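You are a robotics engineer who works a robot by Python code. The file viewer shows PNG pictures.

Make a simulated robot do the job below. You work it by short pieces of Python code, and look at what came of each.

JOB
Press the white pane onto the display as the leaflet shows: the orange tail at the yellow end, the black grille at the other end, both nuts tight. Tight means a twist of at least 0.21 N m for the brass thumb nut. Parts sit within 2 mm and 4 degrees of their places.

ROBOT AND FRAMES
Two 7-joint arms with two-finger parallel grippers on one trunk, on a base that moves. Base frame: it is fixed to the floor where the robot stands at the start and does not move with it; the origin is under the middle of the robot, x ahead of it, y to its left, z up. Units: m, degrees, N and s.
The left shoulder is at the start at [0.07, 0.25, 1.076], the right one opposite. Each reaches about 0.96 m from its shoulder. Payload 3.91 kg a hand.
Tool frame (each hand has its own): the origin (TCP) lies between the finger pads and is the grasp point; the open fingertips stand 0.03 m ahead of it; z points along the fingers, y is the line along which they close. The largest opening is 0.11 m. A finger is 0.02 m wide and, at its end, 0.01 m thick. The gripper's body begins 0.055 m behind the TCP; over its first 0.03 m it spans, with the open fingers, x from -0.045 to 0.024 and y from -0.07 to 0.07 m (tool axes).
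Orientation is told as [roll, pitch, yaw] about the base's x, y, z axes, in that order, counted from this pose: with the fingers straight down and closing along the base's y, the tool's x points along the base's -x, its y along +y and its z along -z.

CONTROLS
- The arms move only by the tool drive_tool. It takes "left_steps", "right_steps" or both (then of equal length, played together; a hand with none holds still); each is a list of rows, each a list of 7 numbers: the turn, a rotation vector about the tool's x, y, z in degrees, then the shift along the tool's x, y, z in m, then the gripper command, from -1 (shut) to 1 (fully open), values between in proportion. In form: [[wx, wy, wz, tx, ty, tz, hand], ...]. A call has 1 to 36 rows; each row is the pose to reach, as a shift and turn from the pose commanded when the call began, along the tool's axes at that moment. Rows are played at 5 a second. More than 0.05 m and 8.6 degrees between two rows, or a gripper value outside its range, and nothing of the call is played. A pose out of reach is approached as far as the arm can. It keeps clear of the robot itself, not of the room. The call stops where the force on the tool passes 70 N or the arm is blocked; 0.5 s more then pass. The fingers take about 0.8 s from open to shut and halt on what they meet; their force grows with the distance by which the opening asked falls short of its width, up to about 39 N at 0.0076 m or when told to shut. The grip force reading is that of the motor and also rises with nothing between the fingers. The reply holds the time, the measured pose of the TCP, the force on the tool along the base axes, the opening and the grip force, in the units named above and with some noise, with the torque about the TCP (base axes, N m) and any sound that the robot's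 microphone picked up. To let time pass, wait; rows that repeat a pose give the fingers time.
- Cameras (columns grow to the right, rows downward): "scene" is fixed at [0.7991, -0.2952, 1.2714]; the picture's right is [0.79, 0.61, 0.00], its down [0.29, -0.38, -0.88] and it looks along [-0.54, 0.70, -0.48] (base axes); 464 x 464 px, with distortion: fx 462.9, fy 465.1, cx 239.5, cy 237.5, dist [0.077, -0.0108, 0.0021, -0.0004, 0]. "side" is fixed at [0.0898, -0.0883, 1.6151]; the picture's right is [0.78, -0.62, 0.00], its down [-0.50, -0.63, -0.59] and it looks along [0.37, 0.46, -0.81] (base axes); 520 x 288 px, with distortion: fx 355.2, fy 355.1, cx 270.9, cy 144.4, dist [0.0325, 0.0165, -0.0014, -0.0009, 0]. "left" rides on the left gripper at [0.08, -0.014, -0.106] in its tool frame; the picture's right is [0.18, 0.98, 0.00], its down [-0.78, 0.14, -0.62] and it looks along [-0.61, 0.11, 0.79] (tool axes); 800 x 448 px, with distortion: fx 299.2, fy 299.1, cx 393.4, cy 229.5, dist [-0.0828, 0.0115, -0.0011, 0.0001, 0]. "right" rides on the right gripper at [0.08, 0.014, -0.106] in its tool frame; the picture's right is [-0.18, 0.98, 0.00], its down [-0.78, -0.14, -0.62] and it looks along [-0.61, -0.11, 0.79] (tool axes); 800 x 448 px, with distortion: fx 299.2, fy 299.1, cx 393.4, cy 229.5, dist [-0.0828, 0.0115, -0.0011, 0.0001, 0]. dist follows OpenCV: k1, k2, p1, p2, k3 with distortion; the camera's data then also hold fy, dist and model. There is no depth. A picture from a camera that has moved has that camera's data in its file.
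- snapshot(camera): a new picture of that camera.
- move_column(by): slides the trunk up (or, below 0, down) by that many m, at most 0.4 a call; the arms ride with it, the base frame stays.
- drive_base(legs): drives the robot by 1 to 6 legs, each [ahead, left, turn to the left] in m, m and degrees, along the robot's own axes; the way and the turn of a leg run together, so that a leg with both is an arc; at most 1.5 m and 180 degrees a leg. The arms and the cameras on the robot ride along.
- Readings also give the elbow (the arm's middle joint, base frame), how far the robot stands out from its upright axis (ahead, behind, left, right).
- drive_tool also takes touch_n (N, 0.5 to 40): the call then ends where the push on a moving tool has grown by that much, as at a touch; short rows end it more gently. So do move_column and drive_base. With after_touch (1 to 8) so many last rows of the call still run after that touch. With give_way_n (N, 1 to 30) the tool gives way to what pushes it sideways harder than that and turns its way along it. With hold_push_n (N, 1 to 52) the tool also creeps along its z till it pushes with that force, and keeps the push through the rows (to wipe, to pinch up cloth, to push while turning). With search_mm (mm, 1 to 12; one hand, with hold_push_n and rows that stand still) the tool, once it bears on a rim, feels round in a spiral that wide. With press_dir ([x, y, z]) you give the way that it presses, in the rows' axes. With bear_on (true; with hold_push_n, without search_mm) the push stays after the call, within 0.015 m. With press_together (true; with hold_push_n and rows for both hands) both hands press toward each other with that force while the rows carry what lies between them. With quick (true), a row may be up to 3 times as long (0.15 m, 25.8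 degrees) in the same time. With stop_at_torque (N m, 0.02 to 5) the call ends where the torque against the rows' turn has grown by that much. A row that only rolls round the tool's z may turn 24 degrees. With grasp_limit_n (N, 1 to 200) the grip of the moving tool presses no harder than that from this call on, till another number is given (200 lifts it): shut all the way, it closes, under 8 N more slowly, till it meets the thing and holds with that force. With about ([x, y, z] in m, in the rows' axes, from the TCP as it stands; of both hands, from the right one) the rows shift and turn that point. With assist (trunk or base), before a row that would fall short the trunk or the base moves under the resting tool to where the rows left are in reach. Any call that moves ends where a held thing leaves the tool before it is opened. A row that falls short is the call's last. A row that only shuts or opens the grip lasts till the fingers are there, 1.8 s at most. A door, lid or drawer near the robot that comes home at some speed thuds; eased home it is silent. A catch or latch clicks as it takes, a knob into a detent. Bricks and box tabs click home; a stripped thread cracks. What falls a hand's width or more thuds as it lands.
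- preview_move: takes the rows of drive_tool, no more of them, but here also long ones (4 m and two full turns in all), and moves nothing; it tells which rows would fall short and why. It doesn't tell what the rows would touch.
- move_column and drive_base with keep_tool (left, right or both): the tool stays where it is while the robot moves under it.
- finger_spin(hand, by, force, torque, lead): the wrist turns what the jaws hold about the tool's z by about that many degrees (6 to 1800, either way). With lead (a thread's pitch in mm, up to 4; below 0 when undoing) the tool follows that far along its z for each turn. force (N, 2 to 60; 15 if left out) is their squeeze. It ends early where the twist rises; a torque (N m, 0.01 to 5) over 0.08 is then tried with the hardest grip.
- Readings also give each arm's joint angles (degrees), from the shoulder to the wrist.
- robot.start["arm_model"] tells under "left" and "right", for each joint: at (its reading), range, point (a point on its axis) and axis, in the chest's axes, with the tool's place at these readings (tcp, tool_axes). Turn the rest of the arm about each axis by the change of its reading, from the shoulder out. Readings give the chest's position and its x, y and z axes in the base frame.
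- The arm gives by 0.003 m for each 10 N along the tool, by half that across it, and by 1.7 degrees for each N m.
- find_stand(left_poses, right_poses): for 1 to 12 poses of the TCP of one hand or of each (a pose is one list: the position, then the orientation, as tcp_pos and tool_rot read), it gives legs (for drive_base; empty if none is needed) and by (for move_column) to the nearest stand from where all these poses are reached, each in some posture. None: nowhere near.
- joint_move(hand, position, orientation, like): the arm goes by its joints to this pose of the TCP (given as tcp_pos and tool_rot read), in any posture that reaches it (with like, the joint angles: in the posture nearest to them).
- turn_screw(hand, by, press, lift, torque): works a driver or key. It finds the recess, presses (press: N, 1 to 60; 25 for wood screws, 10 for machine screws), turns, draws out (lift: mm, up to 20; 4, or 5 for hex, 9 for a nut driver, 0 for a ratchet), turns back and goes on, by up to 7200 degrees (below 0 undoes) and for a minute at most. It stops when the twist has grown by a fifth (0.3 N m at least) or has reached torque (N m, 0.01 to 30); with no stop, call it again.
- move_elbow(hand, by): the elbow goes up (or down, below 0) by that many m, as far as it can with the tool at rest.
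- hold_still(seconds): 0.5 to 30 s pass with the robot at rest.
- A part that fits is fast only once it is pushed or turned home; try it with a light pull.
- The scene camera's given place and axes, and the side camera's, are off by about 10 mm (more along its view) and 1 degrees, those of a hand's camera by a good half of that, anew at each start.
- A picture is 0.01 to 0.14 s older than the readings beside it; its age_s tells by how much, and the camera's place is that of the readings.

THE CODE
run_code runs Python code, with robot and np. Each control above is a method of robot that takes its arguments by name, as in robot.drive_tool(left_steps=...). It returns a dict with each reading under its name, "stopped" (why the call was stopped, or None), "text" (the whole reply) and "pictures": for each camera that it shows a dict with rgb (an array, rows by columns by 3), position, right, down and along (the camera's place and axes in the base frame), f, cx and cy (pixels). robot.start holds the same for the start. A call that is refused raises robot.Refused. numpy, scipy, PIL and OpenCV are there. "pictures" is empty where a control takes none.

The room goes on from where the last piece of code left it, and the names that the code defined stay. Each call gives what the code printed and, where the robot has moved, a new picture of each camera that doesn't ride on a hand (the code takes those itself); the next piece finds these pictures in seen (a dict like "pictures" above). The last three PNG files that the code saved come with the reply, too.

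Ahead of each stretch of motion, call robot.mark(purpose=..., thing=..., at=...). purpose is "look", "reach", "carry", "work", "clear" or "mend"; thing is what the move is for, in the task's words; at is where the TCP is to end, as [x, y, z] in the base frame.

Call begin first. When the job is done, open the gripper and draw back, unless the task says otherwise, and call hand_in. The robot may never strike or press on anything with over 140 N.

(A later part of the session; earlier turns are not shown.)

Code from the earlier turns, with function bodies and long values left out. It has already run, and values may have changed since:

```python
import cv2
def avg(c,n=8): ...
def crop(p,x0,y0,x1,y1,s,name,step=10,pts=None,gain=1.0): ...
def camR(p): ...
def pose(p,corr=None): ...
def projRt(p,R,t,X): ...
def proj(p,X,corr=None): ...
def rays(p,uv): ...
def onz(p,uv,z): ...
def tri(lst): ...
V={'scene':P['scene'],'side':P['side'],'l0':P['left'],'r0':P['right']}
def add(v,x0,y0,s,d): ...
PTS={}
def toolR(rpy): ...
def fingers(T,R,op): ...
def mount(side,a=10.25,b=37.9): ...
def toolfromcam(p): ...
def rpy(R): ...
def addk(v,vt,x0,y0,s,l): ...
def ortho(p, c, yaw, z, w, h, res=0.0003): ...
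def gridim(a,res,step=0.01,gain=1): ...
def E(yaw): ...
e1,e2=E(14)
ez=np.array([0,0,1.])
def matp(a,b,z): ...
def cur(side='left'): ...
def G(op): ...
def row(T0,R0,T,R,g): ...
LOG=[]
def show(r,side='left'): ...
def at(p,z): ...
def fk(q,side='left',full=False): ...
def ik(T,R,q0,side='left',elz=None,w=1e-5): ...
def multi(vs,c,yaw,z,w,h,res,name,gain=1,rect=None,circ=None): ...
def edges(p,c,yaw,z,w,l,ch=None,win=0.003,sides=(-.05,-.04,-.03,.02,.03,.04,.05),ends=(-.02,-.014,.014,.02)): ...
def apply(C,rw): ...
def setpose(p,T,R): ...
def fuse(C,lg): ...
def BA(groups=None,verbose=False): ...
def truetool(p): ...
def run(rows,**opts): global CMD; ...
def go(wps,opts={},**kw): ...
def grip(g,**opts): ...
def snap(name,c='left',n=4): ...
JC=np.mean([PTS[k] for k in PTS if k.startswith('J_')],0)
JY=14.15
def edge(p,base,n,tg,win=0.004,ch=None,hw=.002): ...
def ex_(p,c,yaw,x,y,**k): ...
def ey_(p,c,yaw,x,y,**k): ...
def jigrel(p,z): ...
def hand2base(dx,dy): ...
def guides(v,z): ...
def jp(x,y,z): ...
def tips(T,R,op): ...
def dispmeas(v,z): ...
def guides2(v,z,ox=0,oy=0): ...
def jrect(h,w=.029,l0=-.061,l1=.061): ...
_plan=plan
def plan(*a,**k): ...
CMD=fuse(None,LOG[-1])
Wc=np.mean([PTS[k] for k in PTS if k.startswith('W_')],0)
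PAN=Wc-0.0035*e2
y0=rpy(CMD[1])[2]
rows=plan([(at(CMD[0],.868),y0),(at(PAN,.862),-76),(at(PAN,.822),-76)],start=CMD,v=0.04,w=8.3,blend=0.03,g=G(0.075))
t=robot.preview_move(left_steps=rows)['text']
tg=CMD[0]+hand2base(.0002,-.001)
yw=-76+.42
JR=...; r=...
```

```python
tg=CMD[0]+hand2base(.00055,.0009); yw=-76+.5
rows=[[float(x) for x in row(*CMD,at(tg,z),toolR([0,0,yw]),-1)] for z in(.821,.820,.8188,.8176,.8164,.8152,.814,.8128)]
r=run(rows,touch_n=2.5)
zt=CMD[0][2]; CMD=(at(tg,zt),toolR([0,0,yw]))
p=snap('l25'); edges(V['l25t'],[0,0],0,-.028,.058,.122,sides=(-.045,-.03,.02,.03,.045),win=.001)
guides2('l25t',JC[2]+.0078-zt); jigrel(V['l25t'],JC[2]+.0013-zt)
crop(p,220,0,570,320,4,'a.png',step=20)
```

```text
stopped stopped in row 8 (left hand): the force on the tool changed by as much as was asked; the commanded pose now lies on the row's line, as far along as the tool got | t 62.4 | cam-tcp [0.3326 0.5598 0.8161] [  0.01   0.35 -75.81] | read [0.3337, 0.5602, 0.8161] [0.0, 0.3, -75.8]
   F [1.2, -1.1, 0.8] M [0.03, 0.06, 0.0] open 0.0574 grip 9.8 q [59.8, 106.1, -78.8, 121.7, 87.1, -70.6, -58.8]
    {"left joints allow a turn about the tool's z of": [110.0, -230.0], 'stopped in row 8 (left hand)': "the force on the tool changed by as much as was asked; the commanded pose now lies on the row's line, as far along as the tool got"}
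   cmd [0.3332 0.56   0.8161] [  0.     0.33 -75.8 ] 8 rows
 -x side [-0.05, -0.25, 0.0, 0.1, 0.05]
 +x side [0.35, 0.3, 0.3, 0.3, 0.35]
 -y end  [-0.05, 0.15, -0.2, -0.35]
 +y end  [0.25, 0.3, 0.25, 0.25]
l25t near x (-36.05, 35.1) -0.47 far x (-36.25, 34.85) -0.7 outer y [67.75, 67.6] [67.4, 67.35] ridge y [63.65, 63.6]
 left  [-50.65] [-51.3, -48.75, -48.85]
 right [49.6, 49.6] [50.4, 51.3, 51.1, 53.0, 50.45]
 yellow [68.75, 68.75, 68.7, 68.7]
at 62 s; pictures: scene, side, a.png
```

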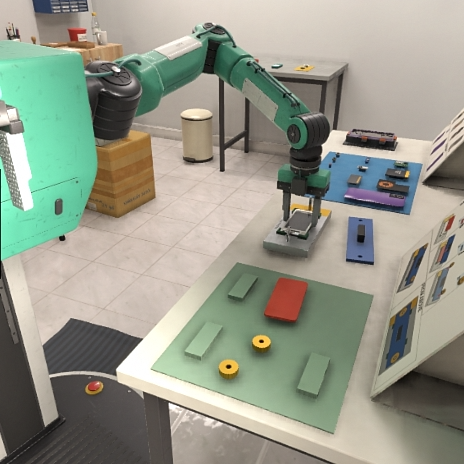

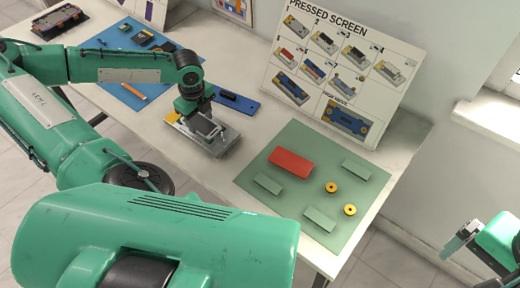

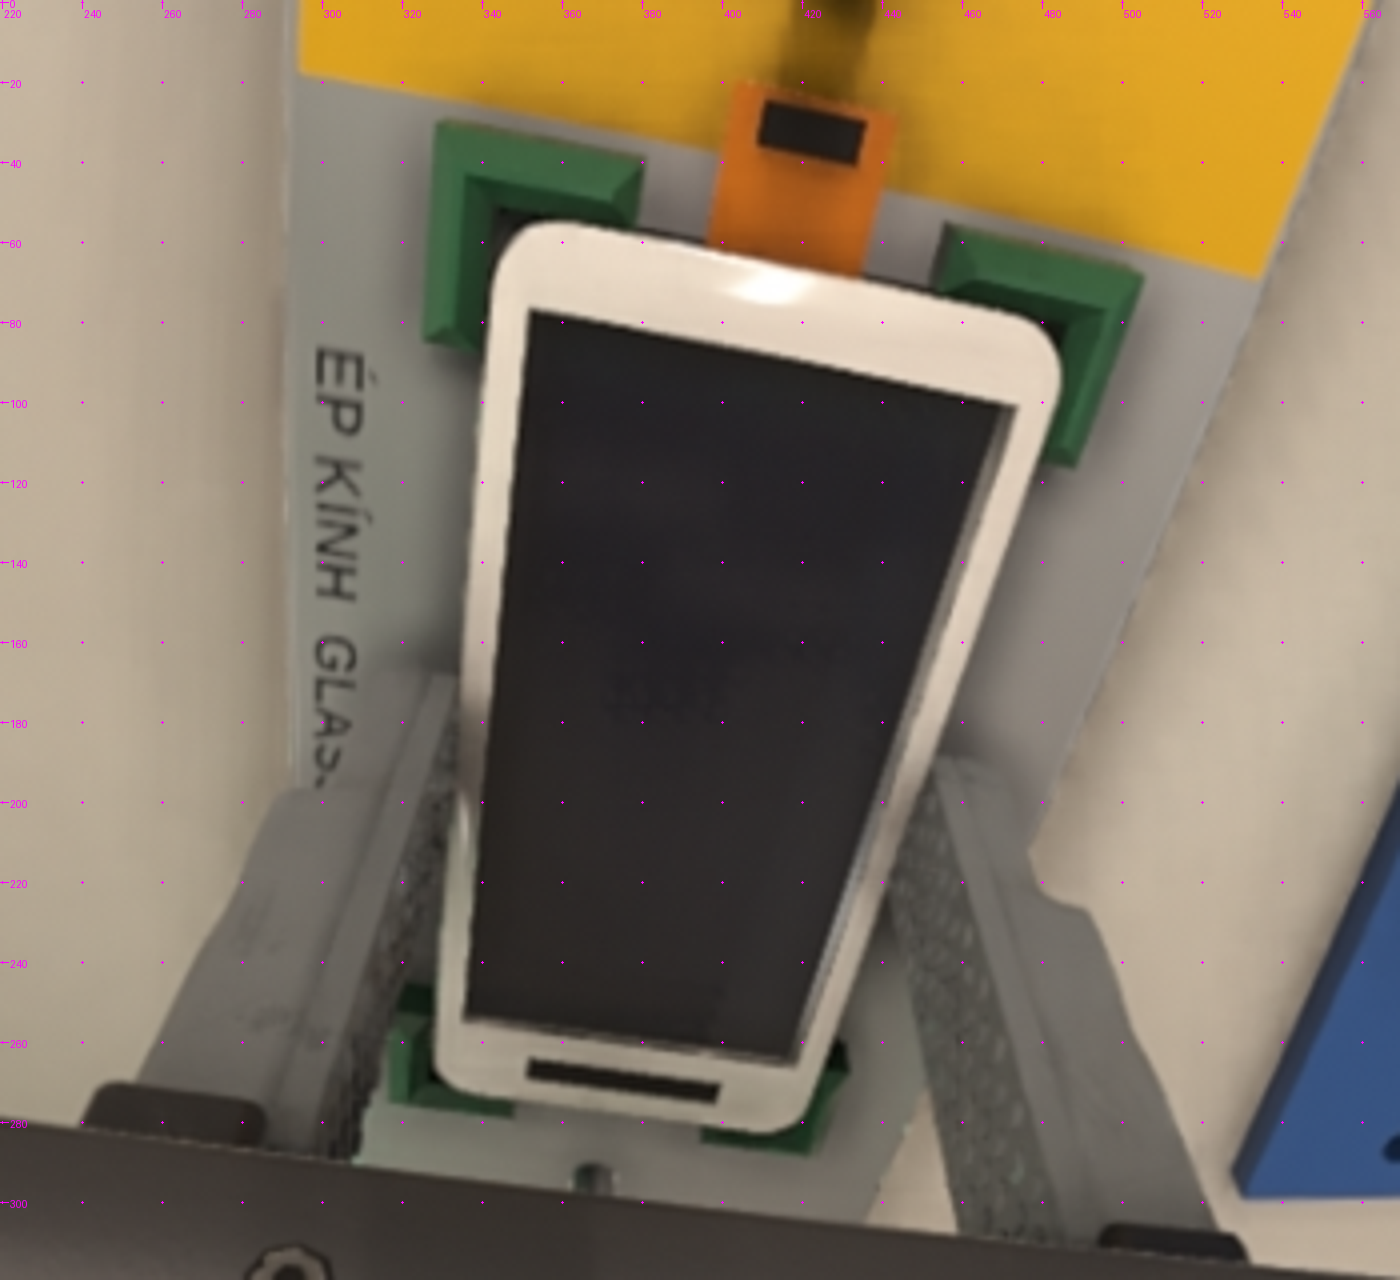

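```python
tg=CMD[0]+hand2base(-.00045,-.0003)
rows=[[float(x) for x in row(*CMD,at(tg,zt+.0003),CMD[1],g)] for g in(-1,-1,G(0.064),G(0.072))]
r=run(rows)
p=snap('l26'); zt=fuse(CMD,LOG[-1])[0][2]
edges(V['l26t'],[0,0],0,-.030,.058,.122,sides=(-.045,-.03,.02,.03,.045),win=.0015)
guides2('l26t',JC[2]+.0078-zt); jigrel(V['l26t'],JC[2]+.0013-zt)
crop(p,220,0,570,320,4,'a.png',step=20)
p=snap('s1','scene',12); crop(p,255,180,340,260,10,'c.png')
for h in(.006,.0075,.009):
    c=JC+ez*h; print(h,[ey_(p,c,JY,x,-.0455,win=.005,hw=.004) for x in(-.018,.016)],[ey_(p,c,JY,x,.053,win=.005,hw=.004) for x in(-.016,0,)])
```

```text
stopped None | t 63.3 | cam-tcp [0.3336 0.5598 0.8154] [ -0.07   0.28 -75.64] | read [0.3332, 0.5596, 0.815] [-0.1, 0.3, -75.7]
   F [0.1, -0.5, 0.4] M [-0.01, 0.01, -0.02] open 0.0724 grip 0.2 q [59.8, 106.2, -78.8, 121.7, 87.2, -70.6, -58.9]
    {'left_mean force': [0.3, 0.36, 0.35], 'right_mean force': [-0.11, 0.59, 0.1], "left joints allow a turn about the tool's z of": [110.0, -230.0]}
   cmd [0.3326 0.5592 0.8164] [  0.    0.  -75.5] 4 rows
 -x side [-0.05, 0.1, 0.2, 0.25, 0.3]
 +x side [0.45, 0.3, 0.2, 0.2, 0.2]
 -y end  [-0.0, 0.05, -0.1, -0.1]
 +y end  [-0.0, 0.1, 0.05, -0.0]
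l26t near x (-35.1, 36.0) 0.45 far x (-35.35, 35.2) -0.07 outer y [67.8, 67.65] [67.4, 67.35] ridge y [63.75, 63.65]
 left  [-49.65] [-51.3, -51.4, -50.8]
 right [50.5, 50.5] [51.4, 51.4, 53.2, 51.85, 51.8]
 yellow [68.8, 68.8, 68.7, 68.75]
0.006 [-47.4, -43.05] [55.0, 55.55]
0.0075 [-49.5, -45.75] [52.0, 52.45]
0.009 [-49.6, -48.3] [56.9, 49.45]
at 63 s; pictures: scene, side, a.png, c.png
```

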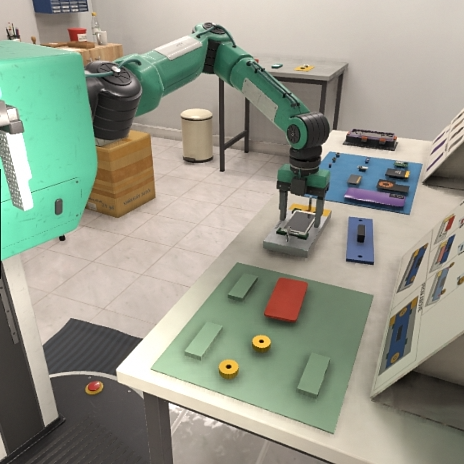

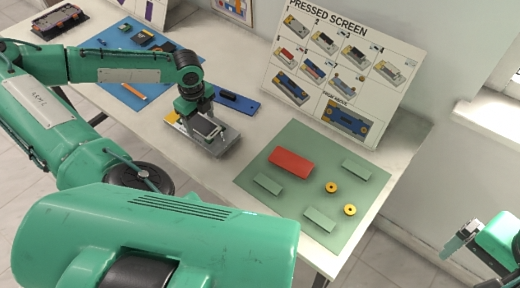

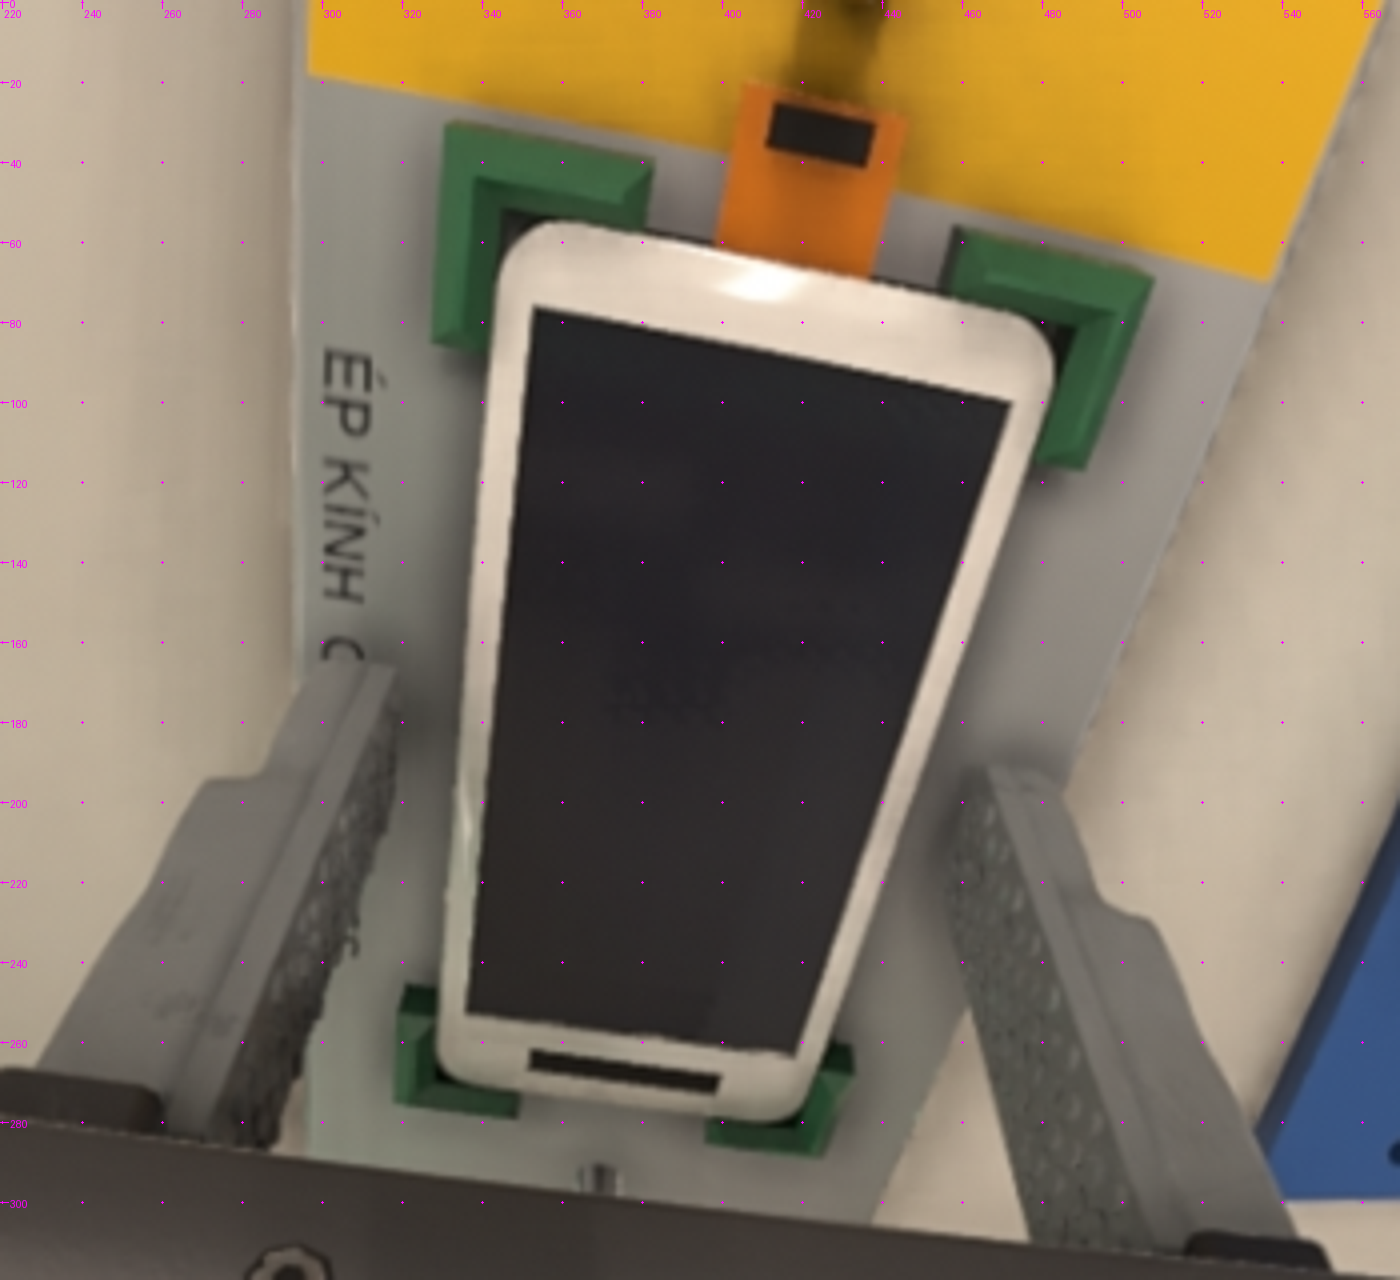

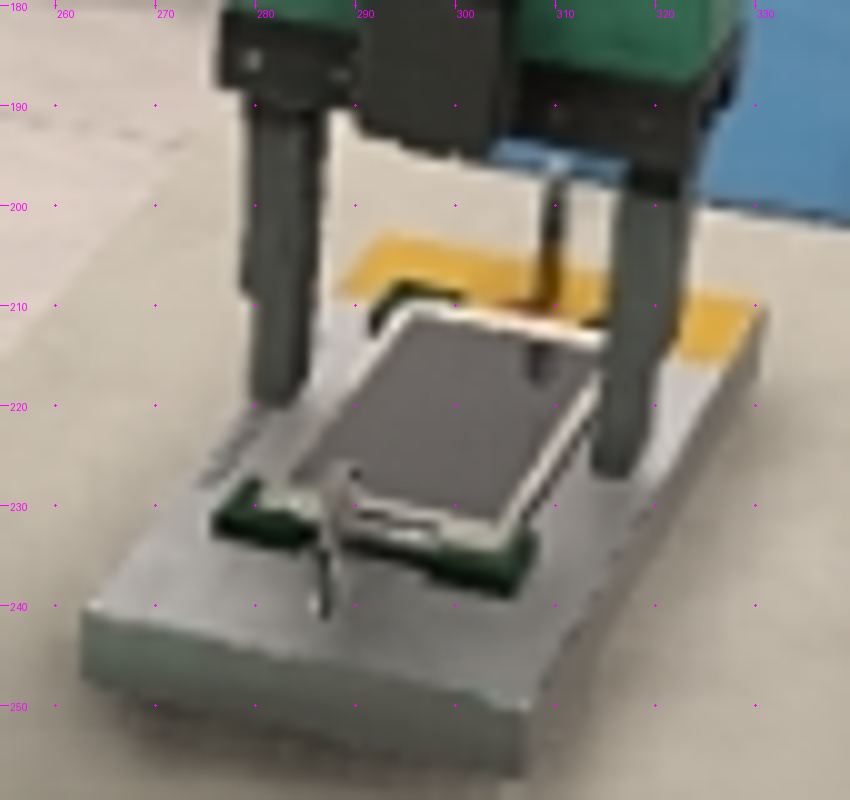

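```python
RD=(1,-1,0)
RED=np.array([0.4638,0.2993,0.7743])
edges(V['l1'],RED,19.3,.7743,.058,.122,ch=RD)
robot.mark(purpose='clear',thing='white pane',at=[*JR[:2],0.868])
robot.mark(purpose='reach',thing='red pad',at=[*RED[:2],0.801])
CMD=(at(CMD[0],.8158),CMD[1])
r=go([(at(CMD[0],.868),yw),(at(RED,.866),-70.7),(at(RED,.824),-70.7)],v=0.04,blend=0.03,g=G(0.076))
p=snap('l27'); zt=fuse(CMD,LOG[-1])[0][2]
edges(V['l27t'],[0,0],0,.7743-zt,.058,.122,sides=(-.045,-.03,.02,.03,.045),ch=RD)
multi(['l27t'],[0,0],0,.7743-zt,0.09,0.16,0.0002,'c.png',rect=(.058,.122)); print(.7743-zt)
```

```text
-x side [-0.35, -0.4, -1.65, -1.6, -1.55, -1.6, -1.6]
 +x side [-0.2, -0.95, -0.5, -1.05, -0.85, -1.6, -1.5]
 -y end  [0.05, -1.25, -0.6, -0.1]
 +y end  [1.55, 1.95, 1.9, 1.15]
stopped None | t 66.1 | cam-tcp [0.4637 0.2986 0.8247] [ -0.28   0.15 -71.08] | read [0.4633, 0.2991, 0.8255] [-0.3, 0.3, -71.0]
   F [-0.1, -0.7, 0.2] M [0.05, 0.0, -0.01] open 0.0755 grip 0.2 q [63.3, 63.6, -69.8, 123.7, 78.2, -93.3, -13.4]
    {"left joints allow a turn about the tool's z of": [160.0, -180.0]}
   cmd [0.4638 0.2993 0.824 ] [  0.    0.  -70.7] 12 rows
 -x side [-0.75, -1.0, -1.8, -1.9, -2.1]
 +x side [-0.1, -0.2, -1.15, -1.3, -1.6]
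 -y end  [-1.4, -1.25, -0.85, -0.7]
 +y end  [0.4, 0.5, 1.0, 0.85]
-0.050442465736341036
at 66 s; pictures: scene, side, c.png
```

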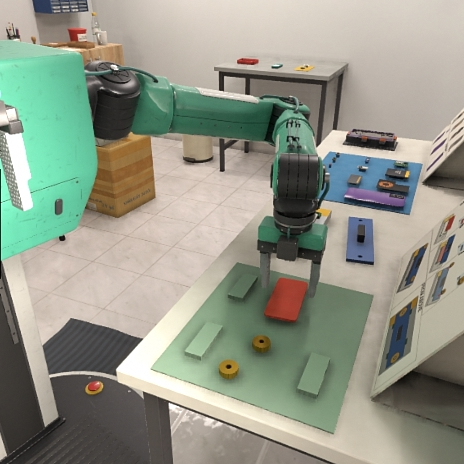

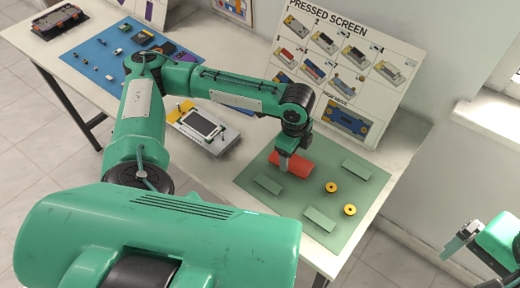

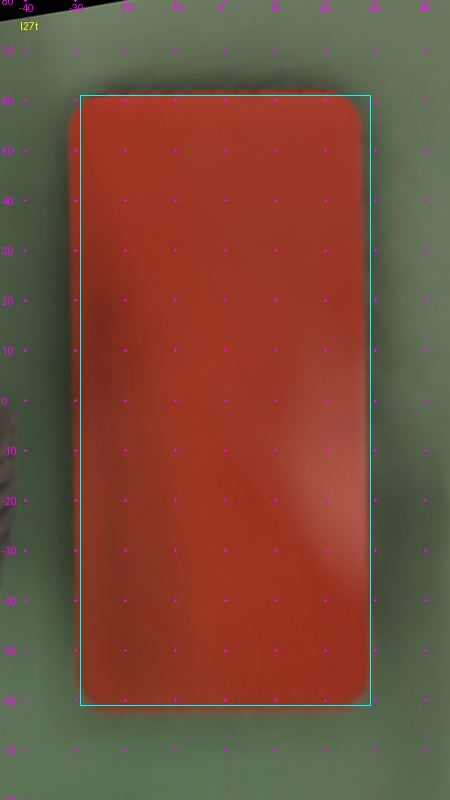

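```python
tg=CMD[0]+hand2base(-.0014,.0003); yw=-70.7+.9
r=go([(at(tg,.812),yw),(at(tg,.8003),yw)],v=0.015,blend=0.005)
r=grip(-1,grasp_limit_n=12)
p=snap('l28'); edges(V['l28t'],[0,0],0,-.025,.058,.122,sides=(-.045,-.03,.02,.03,.045),ch=RD)
if 0.055<r['left_opening']<0.060:
    JR=np.array([0.3326,0.5592,JC[2]])
    robot.mark(purpose='carry',thing='red pad',at=[*JR[:2],0.817])
    r=go([(at(CMD[0],.866),yw),(at(JR,.874),-75.6),(at(JR,.8235),-75.6)],v=0.04,blend=0.032)
    p=snap('l29'); zt=fuse(CMD,LOG[-1])[0][2]
    edges(V['l29t'],[0,0],0,-.025,.058,.122,sides=(-.045,-.03,.02,.03,.045),ch=RD)
    guides2('l29t',JC[2]+.0078-zt); jigrel(V['l29t'],JC[2]+.0013-zt)
    crop(p,220,0,570,320,4,'a.png',step=20)
    multi(['l29t'],[0,0],0,-.025,0.12,0.2,0.00016,'b.png',rect=(.058,.122))
```

```text
stopped None | t 67.1 | cam-tcp [0.4622 0.2973 0.7995] [  0.03   0.36 -70.06] | read [0.4623, 0.2985, 0.7993] [0.1, 0.4, -70.1]
   F [0.5, 0.5, -0.1] M [0.02, 0.0, -0.02] open 0.0755 grip 0.0 q [60.9, 63.4, -71.1, 123.3, 75.0, -91.0, -12.4]
    {"left joints allow a turn about the tool's z of": [160.0, -190.0]}
   cmd [0.4624 0.2991 0.8003] [  0.    0.  -69.8] 4 rows
stopped None | t 68.7 | cam-tcp [0.4613 0.299  0.7994] [ -0.09  -0.14 -70.13] | read [0.4623, 0.2989, 0.7996] [-0.2, 0.1, -70.2]
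   F [-0.1, -0.7, -0.1] M [0.04, -0.06, -0.02] open 0.0572 grip 10.2 q [60.8, 63.6, -70.9, 123.2, 75.4, -90.6, -12.8]
    {'left_mean force': [0.11, -0.15, 0.12], 'right_mean force': [-0.09, -0.08, -0.2], "left joints allow a turn about the tool's z of": [160.0, -190.0]}
   cmd [0.4624 0.2991 0.8003] [  0.    0.  -69.8] 1 rows
 -x side [0.0, -0.05, 0.05, 0.1, 0.15]
 +x side [0.2, 0.3, 0.25, 0.35, 0.3]
 -y end  [0.15, 0.15, 0.25, 0.25]
 +y end  [1.0, 1.0, 1.05, 1.0]
stopped None | t 71.8 | cam-tcp [0.3322 0.5594 0.8237] [  0.08  -0.   -75.7 ] | read [0.3321, 0.5603, 0.8226] [0.0, 0.0, -75.7]
   F [-0.8, -0.4, -0.8] M [0.03, 0.01, -0.01] open 0.0572 grip 9.8 q [59.1, 106.8, -77.2, 122.0, 88.2, -71.0, -59.2]
    {"left joints allow a turn about the tool's z of": [110.0, -230.0]}
   cmd [0.3326 0.5592 0.8235] [  0.    0.  -75.6] 13 rows
 -x side [-0.25, -0.1, 0.1, 0.15, 0.15]
 +x side [0.3, 0.25, 0.2, 0.25, 0.25]
 -y end  [0.35, 0.4, 0.45, 0.45]
 +y end  [0.9, 0.95, 0.95, 0.95]
l29t near x (-34.7, 36.2) 0.75 far x (-34.85, 34.6) -0.12 outer y [68.15, 67.95] [67.85, 67.75] ridge y [64.05, 64.05]
 left  [-49.05] [-50.6, -50.85, -50.5]
 right [50.8, 50.8] [51.7, 51.7, 52.45, 53.15, 50.95]
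 yellow [69.2, 69.25, 69.1, 69.15]
at 72 s; pictures: scene, side, a.png, b.png
```

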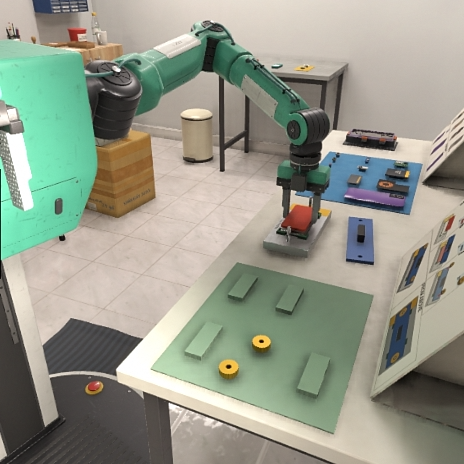

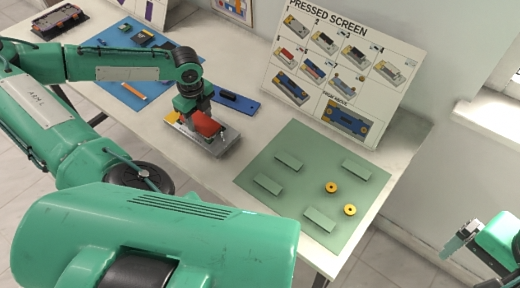

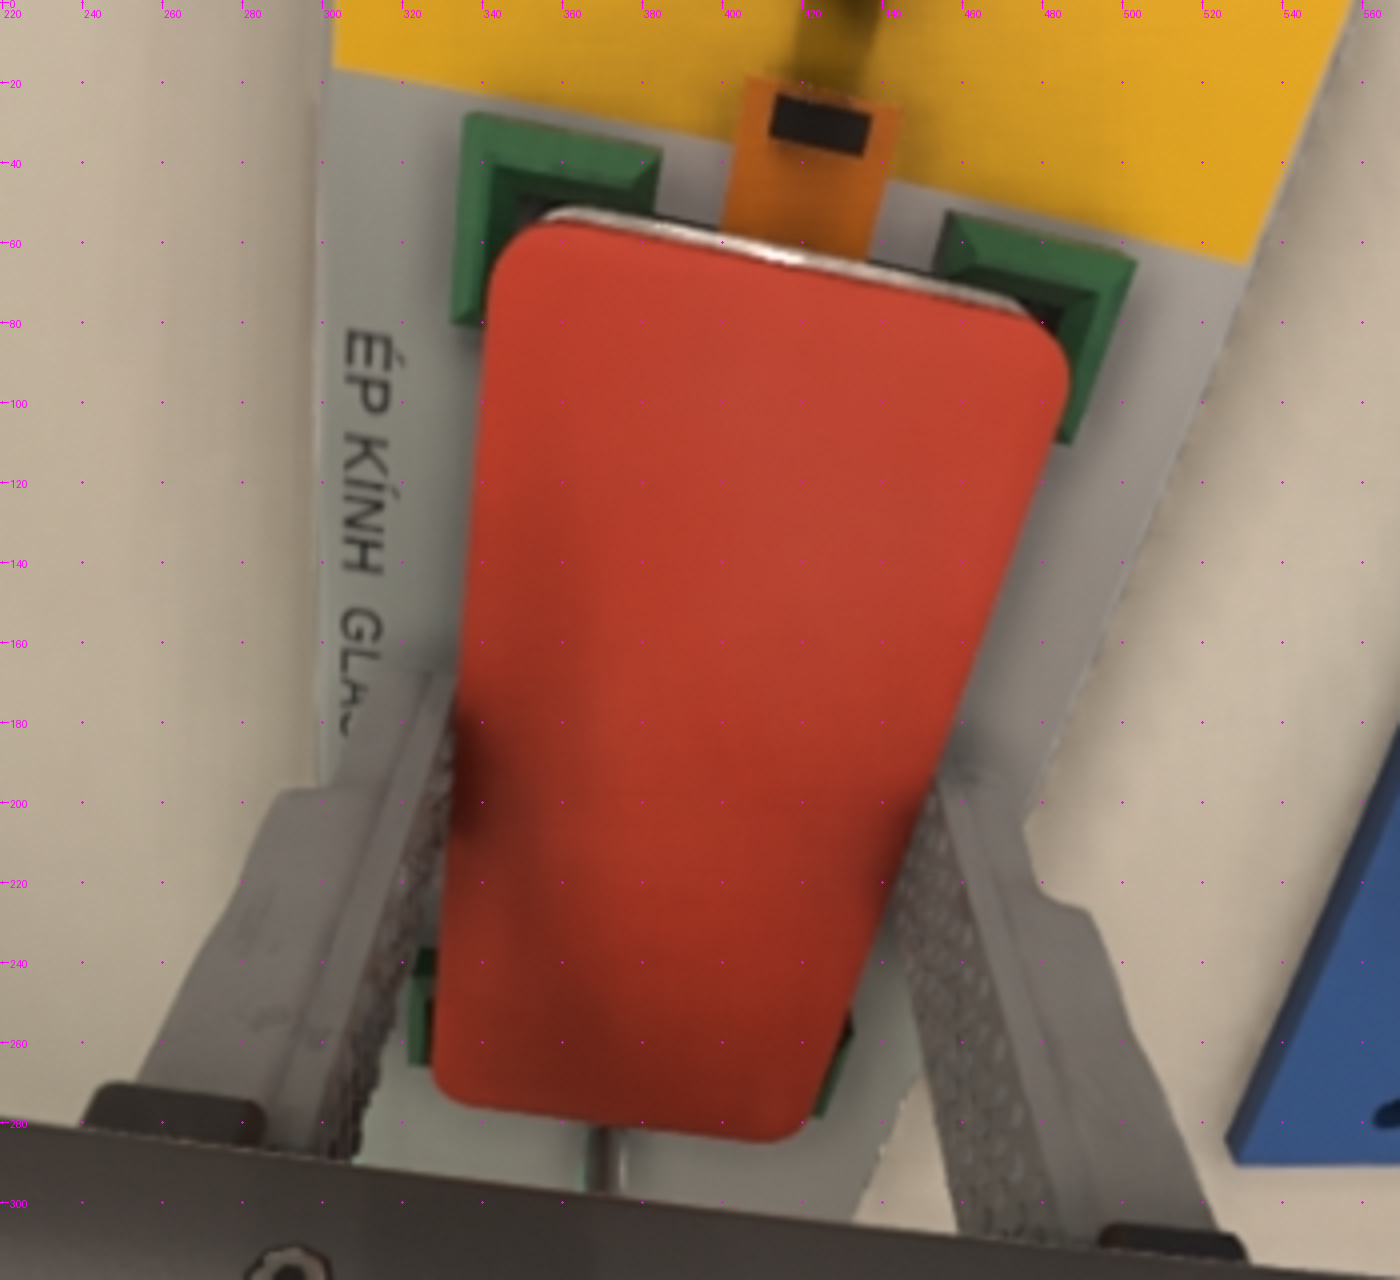

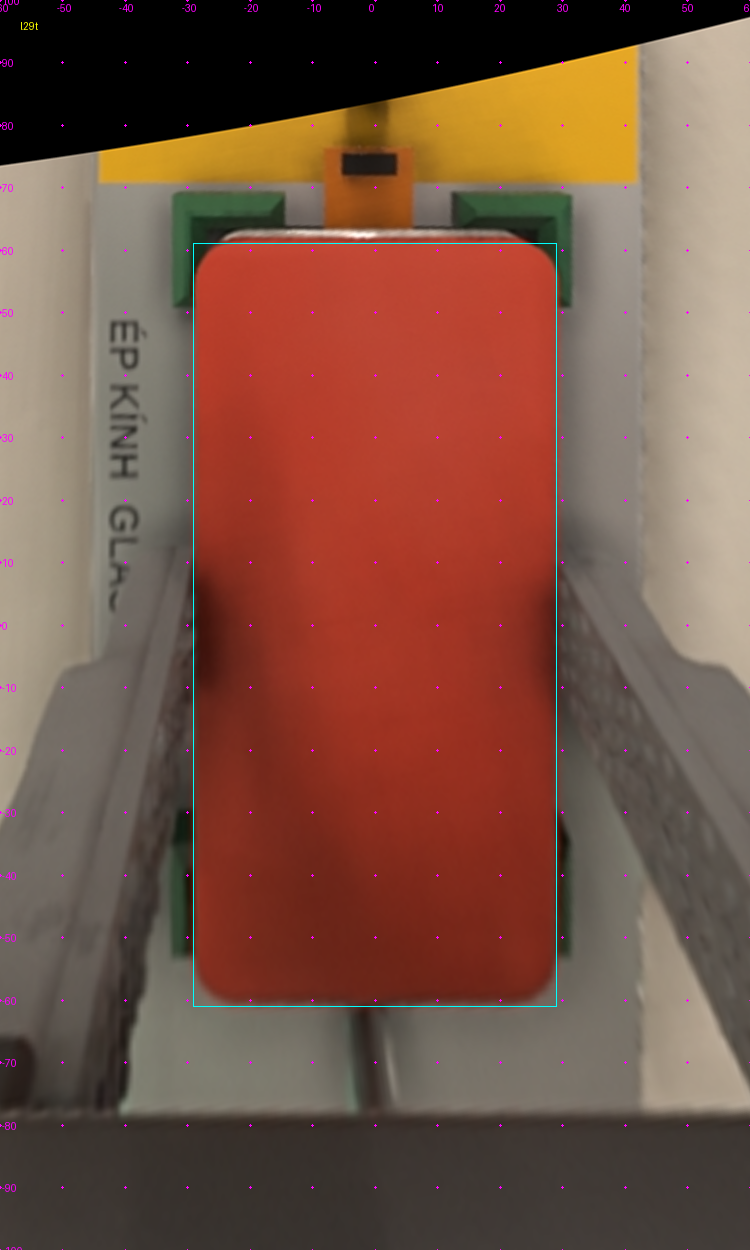

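```python
tg=CMD[0]+hand2base(.0003,0); yw=-75.6
rows=[[float(x) for x in row(*CMD,at(tg,z),toolR([0,0,yw]),-1)] for z in(.8222,.8208,.8196,.8184,.8172,.816,.8148,.8136)]
r=run(rows,touch_n=2.5)
zt=CMD[0][2]; CMD=(at(tg,zt),toolR([0,0,yw]))
p=snap('l30'); edges(V['l30t'],[0,0],0,-.025,.058,.122,sides=(-.045,-.03,.02,.03,.045),ch=RD)
guides2('l30t',JC[2]+.0078-zt); jigrel(V['l30t'],JC[2]+.0013-zt)
crop(p,220,0,800,320,2,'a.png',step=20,pts=[proj(p,X) for k,X in PTS.items() if k[0] in 'BH'])
```

```text
stopped stopped in row 8 (left hand): the force on the tool changed by as much as was asked; the commanded pose now lies on the row's line, as far along as the tool got | t 73.9 | cam-tcp [0.3334 0.5591 0.8169] [  0.05   0.03 -75.74] | read [0.3328, 0.5595, 0.8167] [0.0, 0.0, -75.7]
   F [0.6, 0.0, 1.2] M [-0.01, 0.01, 0.01] open 0.0572 grip 9.9 q [58.6, 106.4, -77.8, 121.7, 87.6, -70.1, -59.0]
    {"left joints allow a turn about the tool's z of": [110.0, -230.0], 'stopped in row 8 (left hand)': "the force on the tool changed by as much as was asked; the commanded pose now lies on the row's line, as far along as the tool got"}
   cmd [0.3331 0.5593 0.8168] [  0.02   0.01 -75.72] 8 rows
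 -x side [-0.2, -0.05, 0.1, 0.15, 0.15]
 +x side [0.4, 0.2, 0.25, 0.25, 0.3]
 -y end  [0.45, 0.45, 0.5, 0.4]
 +y end  [0.9, 0.9, 0.9, 0.85]
l30t near x (-35.3, 35.85) 0.28 far x (-35.6, 35.75) 0.07 outer y [68.15, 68.05] [67.8, 67.8] ridge y [64.05, 64.05]
 left  [-49.85] [-51.4, -51.6, -51.6]
 right [50.35, 50.35] [51.2, 51.9, 51.6, 53.05, 51.35]
 yellow [69.2, 69.2, 69.15, 69.15]
at 74 s; pictures: scene, side, a.png
```

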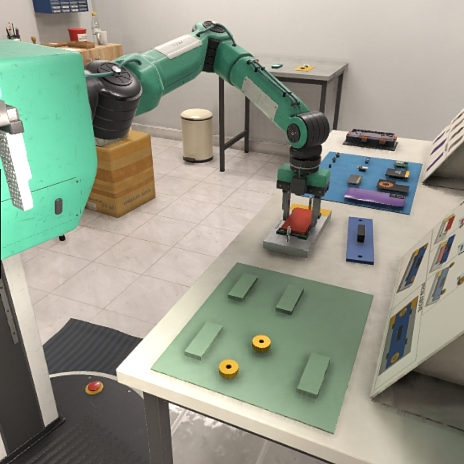

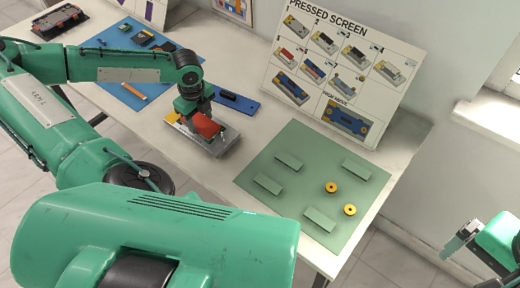

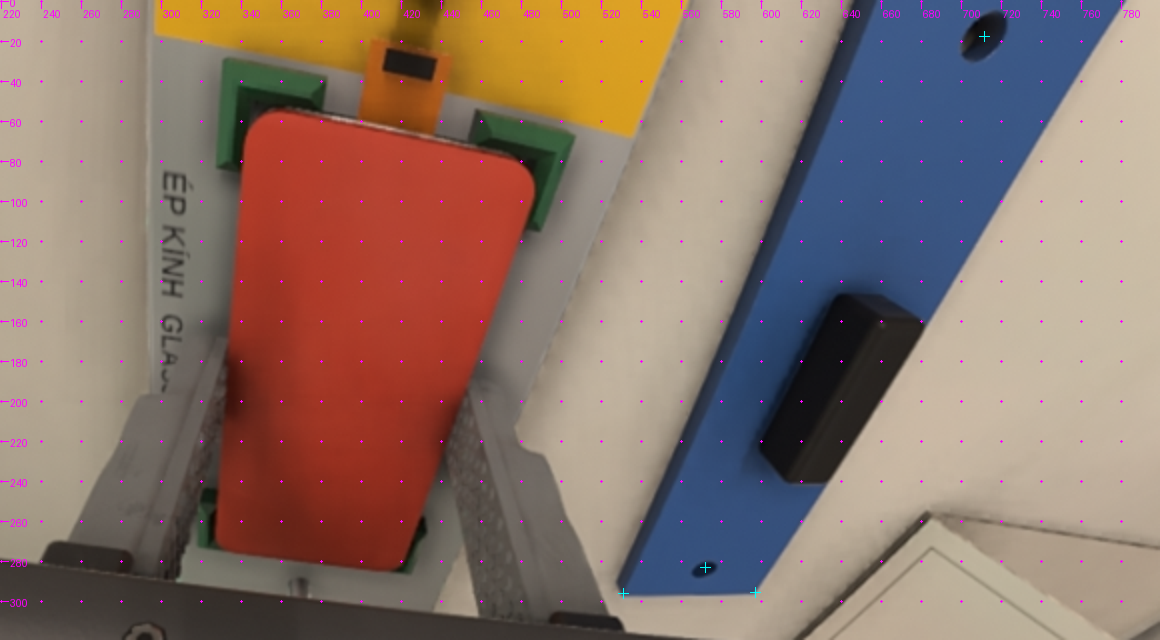

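```python
robot.mark(purpose='clear',thing='red pad',at=[*JR[:2],0.868])
r=grip(G(0.070))
p=snap('l31'); zt=fuse(CMD,LOG[-1])[0][2]
edges(V['l31t'],[0,0],0,-.0262,.058,.122,sides=(-.045,-.03,.02,.03,.045),ch=RD)
guides2('l31t',JC[2]+.0078-zt); jigrel(V['l31t'],JC[2]+.0013-zt)
BAR=(PTS['H1']+PTS['H2'])/2; d=PTS['H1']-PTS['H2']; BY=np.degrees(np.arctan2(-d[0],d[1])); print(BAR,BY,np.linalg.norm(d))
b1,b2=E(BY)
def box(c,a1,a2,w,l,h):
    q=lambda x,y,z:c+a1*x*w/2+a2*y*l/2+ez*z*h
    return [q(-1,-1,0),q(1,-1,0),q(1,1,0),q(-1,1,0),q(-1,-1,0),q(-1,-1,1),q(1,-1,1),q(1,1,1),q(-1,1,1),q(-1,-1,1)]
hb=box(BAR,b1,b2,.016,.05,.018)
crop(V['l31'],560,120,720,270,6,'a.png',gain=1.8,pts=[proj(V['l31'],hb)])
crop(V['scene'],340,210,380,270,14,'b.png',pts=[proj(V['scene'],hb)])
multi(['l0'],BAR,BY,BAR[2],0.08,0.23,0.0002,'c.png',circ=[(0,.088,.0045),(0,-.088,.0045)],gain=1.4)
```

```text
stopped None | t 74.6 | cam-tcp [0.3334 0.5593 0.8167] [ -0.03  -0.01 -75.74] | read [0.3328, 0.5597, 0.8164] [-0.1, -0.1, -75.7]
   F [-0.3, 0.8, 0.8] M [0.01, 0.06, -0.01] open 0.0705 grip 0.1 q [58.5, 106.4, -77.8, 121.6, 87.6, -70.1, -59.1]
    {'left_mean force': [0.47, -0.14, 0.17], 'right_mean force': [-0.22, -0.23, 0.11], "left joints allow a turn about the tool's z of": [110.0, -230.0]}
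   cmd [0.3329 0.5593 0.8168] [  0.    0.  -75.6] 1 rows
 -x side [-0.2, 0.1, 0.15, 0.2, 0.2]
 +x side [0.15, 0.0, 0.0, 0.05, 0.1]
 -y end  [0.65, 0.8, 0.65, 0.55]
 +y end  [0.8, 0.8, 0.8, 0.7]
l31t near x (-35.3, 35.9) 0.3 far x (-35.55, 35.15) -0.2 outer y [67.95, 67.85] [67.6, 67.5] ridge y [63.8, 63.75]
 left  [-49.85] [-51.5, -51.65, -49.75]
 right [50.45, 50.45] [51.15, 51.3, 52.5, 51.65, 51.55]
 yellow [69.0, 69.0, 68.9, 68.9]
[0.4651 0.6139 0.7656] 24.14728656483921 0.17544322001942808
at 75 s; pictures: scene, side, a.png, b.png, c.png
```

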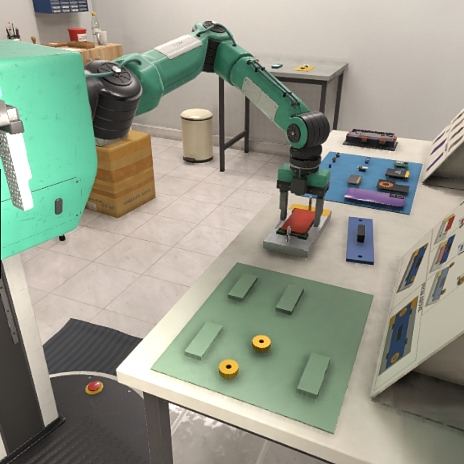

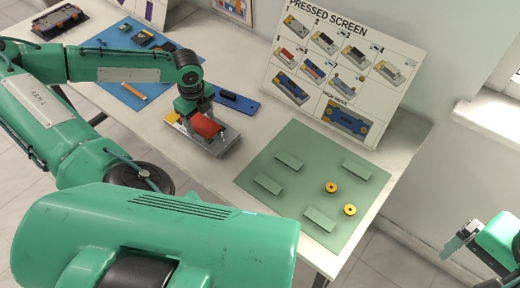

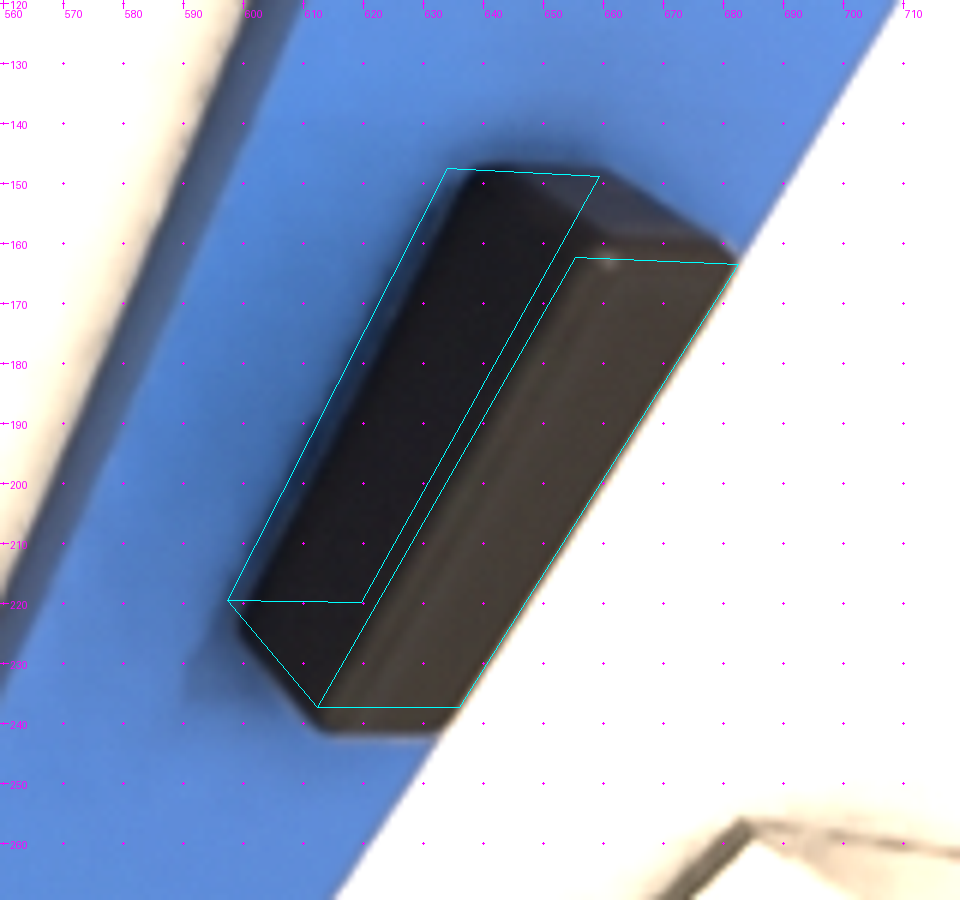

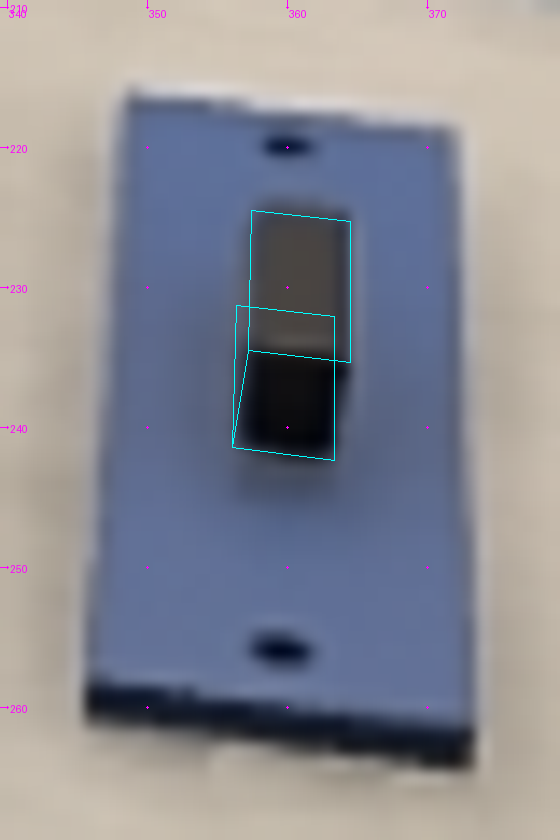

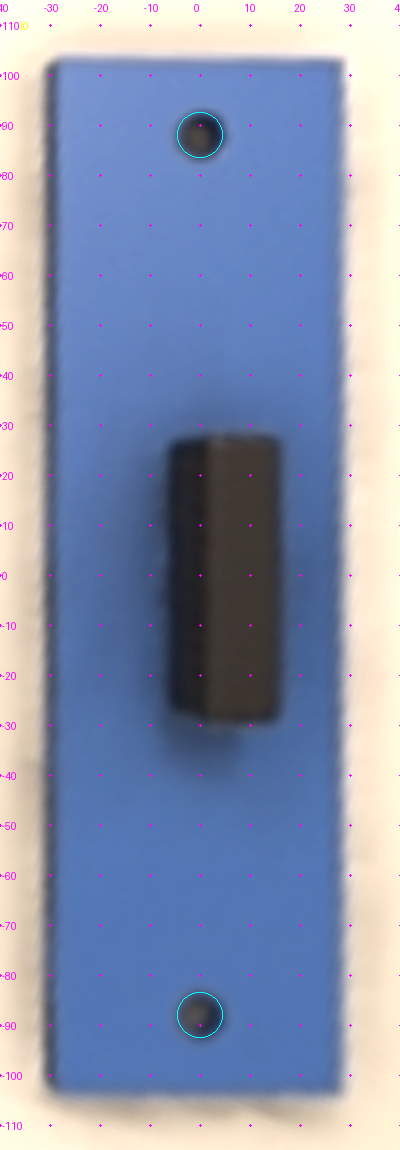

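```python
BG=BAR+0.012*b2
robot.mark(purpose='reach',thing='blue press bar',at=[*BG[:2],0.802])
r=go([(at(CMD[0],.856),yw),(at(BG,.856),BY-90),(at(BG,.826),BY-90)],v=0.035,blend=0.025,g=G(0.036),gspan=(0.35,1.0))
p=snap('l32'); zt=fuse(CMD,LOG[-1])[0][2]
zb=BAR[2]+.0012-zt
multi(['l32t'],[0,-.012],0,zb,0.08,0.22,0.00018,'c.png',circ=[(0,.088,.0045),(0,-.088,.0045)],rect=(.058,.206),gain=1.4)
BL=(-1,0,1)
def barmeas(v,z,oy=-.012,ox=0):
    p=V[v]; c=[0,0,z]
    xs=[(ex_(p,c,0,ox-.029,y,win=.003,ch=BL),ex_(p,c,0,ox+.029,y,win=.003,ch=BL)) for y in(.07,.03,-.06,-.08)]
    print('sides',xs,[np.mean(x).round(2) for x in xs])
    for y in(oy+.088,oy-.088):
        res=.0001; a=ortho(p,[ox,y],0,z,.018,.018,res).astype(float); b=a[...,2]-a[...,0]; ref=np.median(b[a.sum(2)>0])
        m=(b<ref*0.5)&(a.sum(2)>0)
        cs,_=cv2.findContours(m.astype(np.uint8),cv2.RETR_EXTERNAL,cv2.CHAIN_APPROX_NONE)
        if cs and len(max(cs,key=len))>5:
            e=cv2.fitEllipse(max(cs,key=len)); print('hole',round(ox*1000+(e[0][0]-89.5)*.1,2),round(y*1000-(e[0][1]-89.5)*.1,2),np.array(e[1])*.1)
barmeas('l32t',zb); print(zb)
```

```text
stopped None | t 76.9 | cam-tcp [0.4614 0.6258 0.8265] [ -0.16  -0.11 -66.08] | read [0.461, 0.6251, 0.8257] [-0.1, 0.1, -66.3]
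   F [-0.2, 0.7, 0.2] M [0.02, 0.02, 0.04] open 0.0464 grip 0.1 q [58.3, 89.4, -67.4, 96.5, 88.5, -80.9, -58.9]
    {"left joints allow a turn about the tool's z of": [110.0, -230.0]}
   cmd [0.4602 0.6249 0.826 ] [  0.     0.   -65.85] 9 rows
sides [(-30.3, 27.2), (-30.15, 27.25), (-26.7, 27.7), (-27.45, 27.9)] [np.float64(-1.55), np.float64(-1.45), np.float64(0.5), np.float64(0.22)]
hole -1.31 83.56 [ 0.1791 14.2841]
hole -1.19 -99.29 [6.2185 7.3064]
-0.05922149073004512
at 77 s; pictures: scene, side, c.png
```

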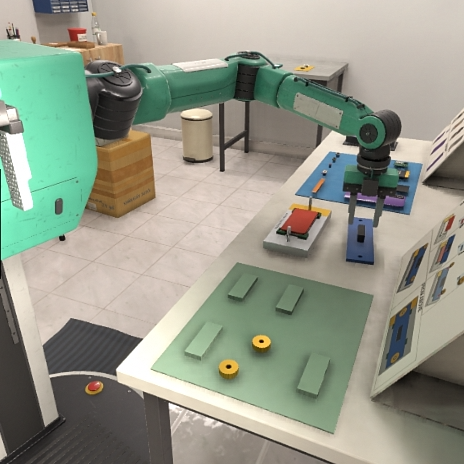

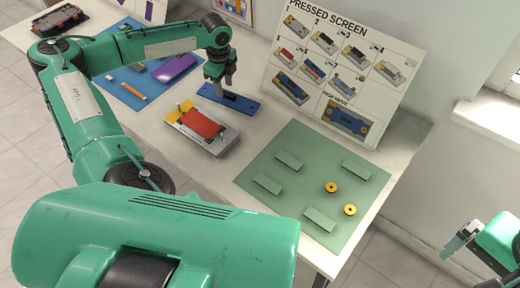

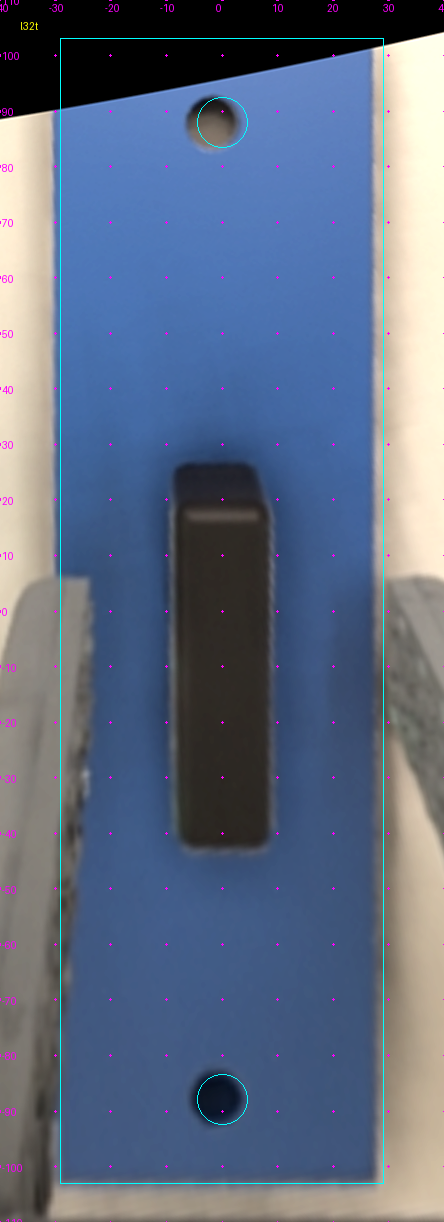

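```python
tg=CMD[0]+hand2base(-.0013,0); yw=BY-90+.15
r=go([(at(tg,.815),yw),(at(tg,.8025),yw)],v=0.015,blend=0.005)
r=grip(-1,grasp_limit_n=200)
p=snap('l33'); zb=-.0358
multi(['l33t'],[0,-.012],0,zb,0.08,0.22,0.00018,'c.png',circ=[(0,.088,.0045),(0,-.088,.0045)],rect=(.058,.206),gain=1.4)
barmeas('l33t',zb)
```

```text
stopped None | t 78.5 | cam-tcp [0.4591 0.6262 0.8025] [ -0.1   -0.02 -66.12] | read [0.4586, 0.625, 0.8026] [0.0, 0.1, -66.1]
   F [0.2, 0.1, -0.1] M [0.01, 0.02, 0.0] open 0.0357 grip 0.1 q [56.3, 89.0, -68.7, 96.2, 87.9, -77.6, -58.8]
    {"left joints allow a turn about the tool's z of": [110.0, -230.0]}
   cmd [0.459  0.6243 0.8025] [  0.    0.  -65.7] 4 rows
stopped None | t 79.6 | cam-tcp [0.4594 0.6229 0.8026] [ -0.13  -0.   -65.63] | read [0.4596, 0.6246, 0.803] [-0.1, 0.1, -65.5]
   F [-0.5, -0.3, -0.4] M [-0.01, -0.01, -0.04] open 0.0155 grip 39.4 q [56.3, 88.9, -68.6, 96.2, 87.9, -77.8, -58.3]
    {'left_mean force': [-0.03, 0.23, 0.1], 'right_mean force': [-0.15, 0.03, 0.08], "left joints allow a turn about the tool's z of": [110.0, -230.0]}
   cmd [0.459  0.6243 0.8025] [  0.    0.  -65.7] 1 rows
sides [(-28.55, 28.85), (-28.6, 28.8), (-31.0, 27.3), (-28.1, 26.6)] [np.float64(0.15), np.float64(0.1), np.float64(-1.85), np.float64(-0.75)]
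hole -1.28 83.49 [ 0.1568 14.2024]
hole -0.51 -100.73 [18.9514 21.8398]
at 80 s; pictures: scene, side, c.png
```

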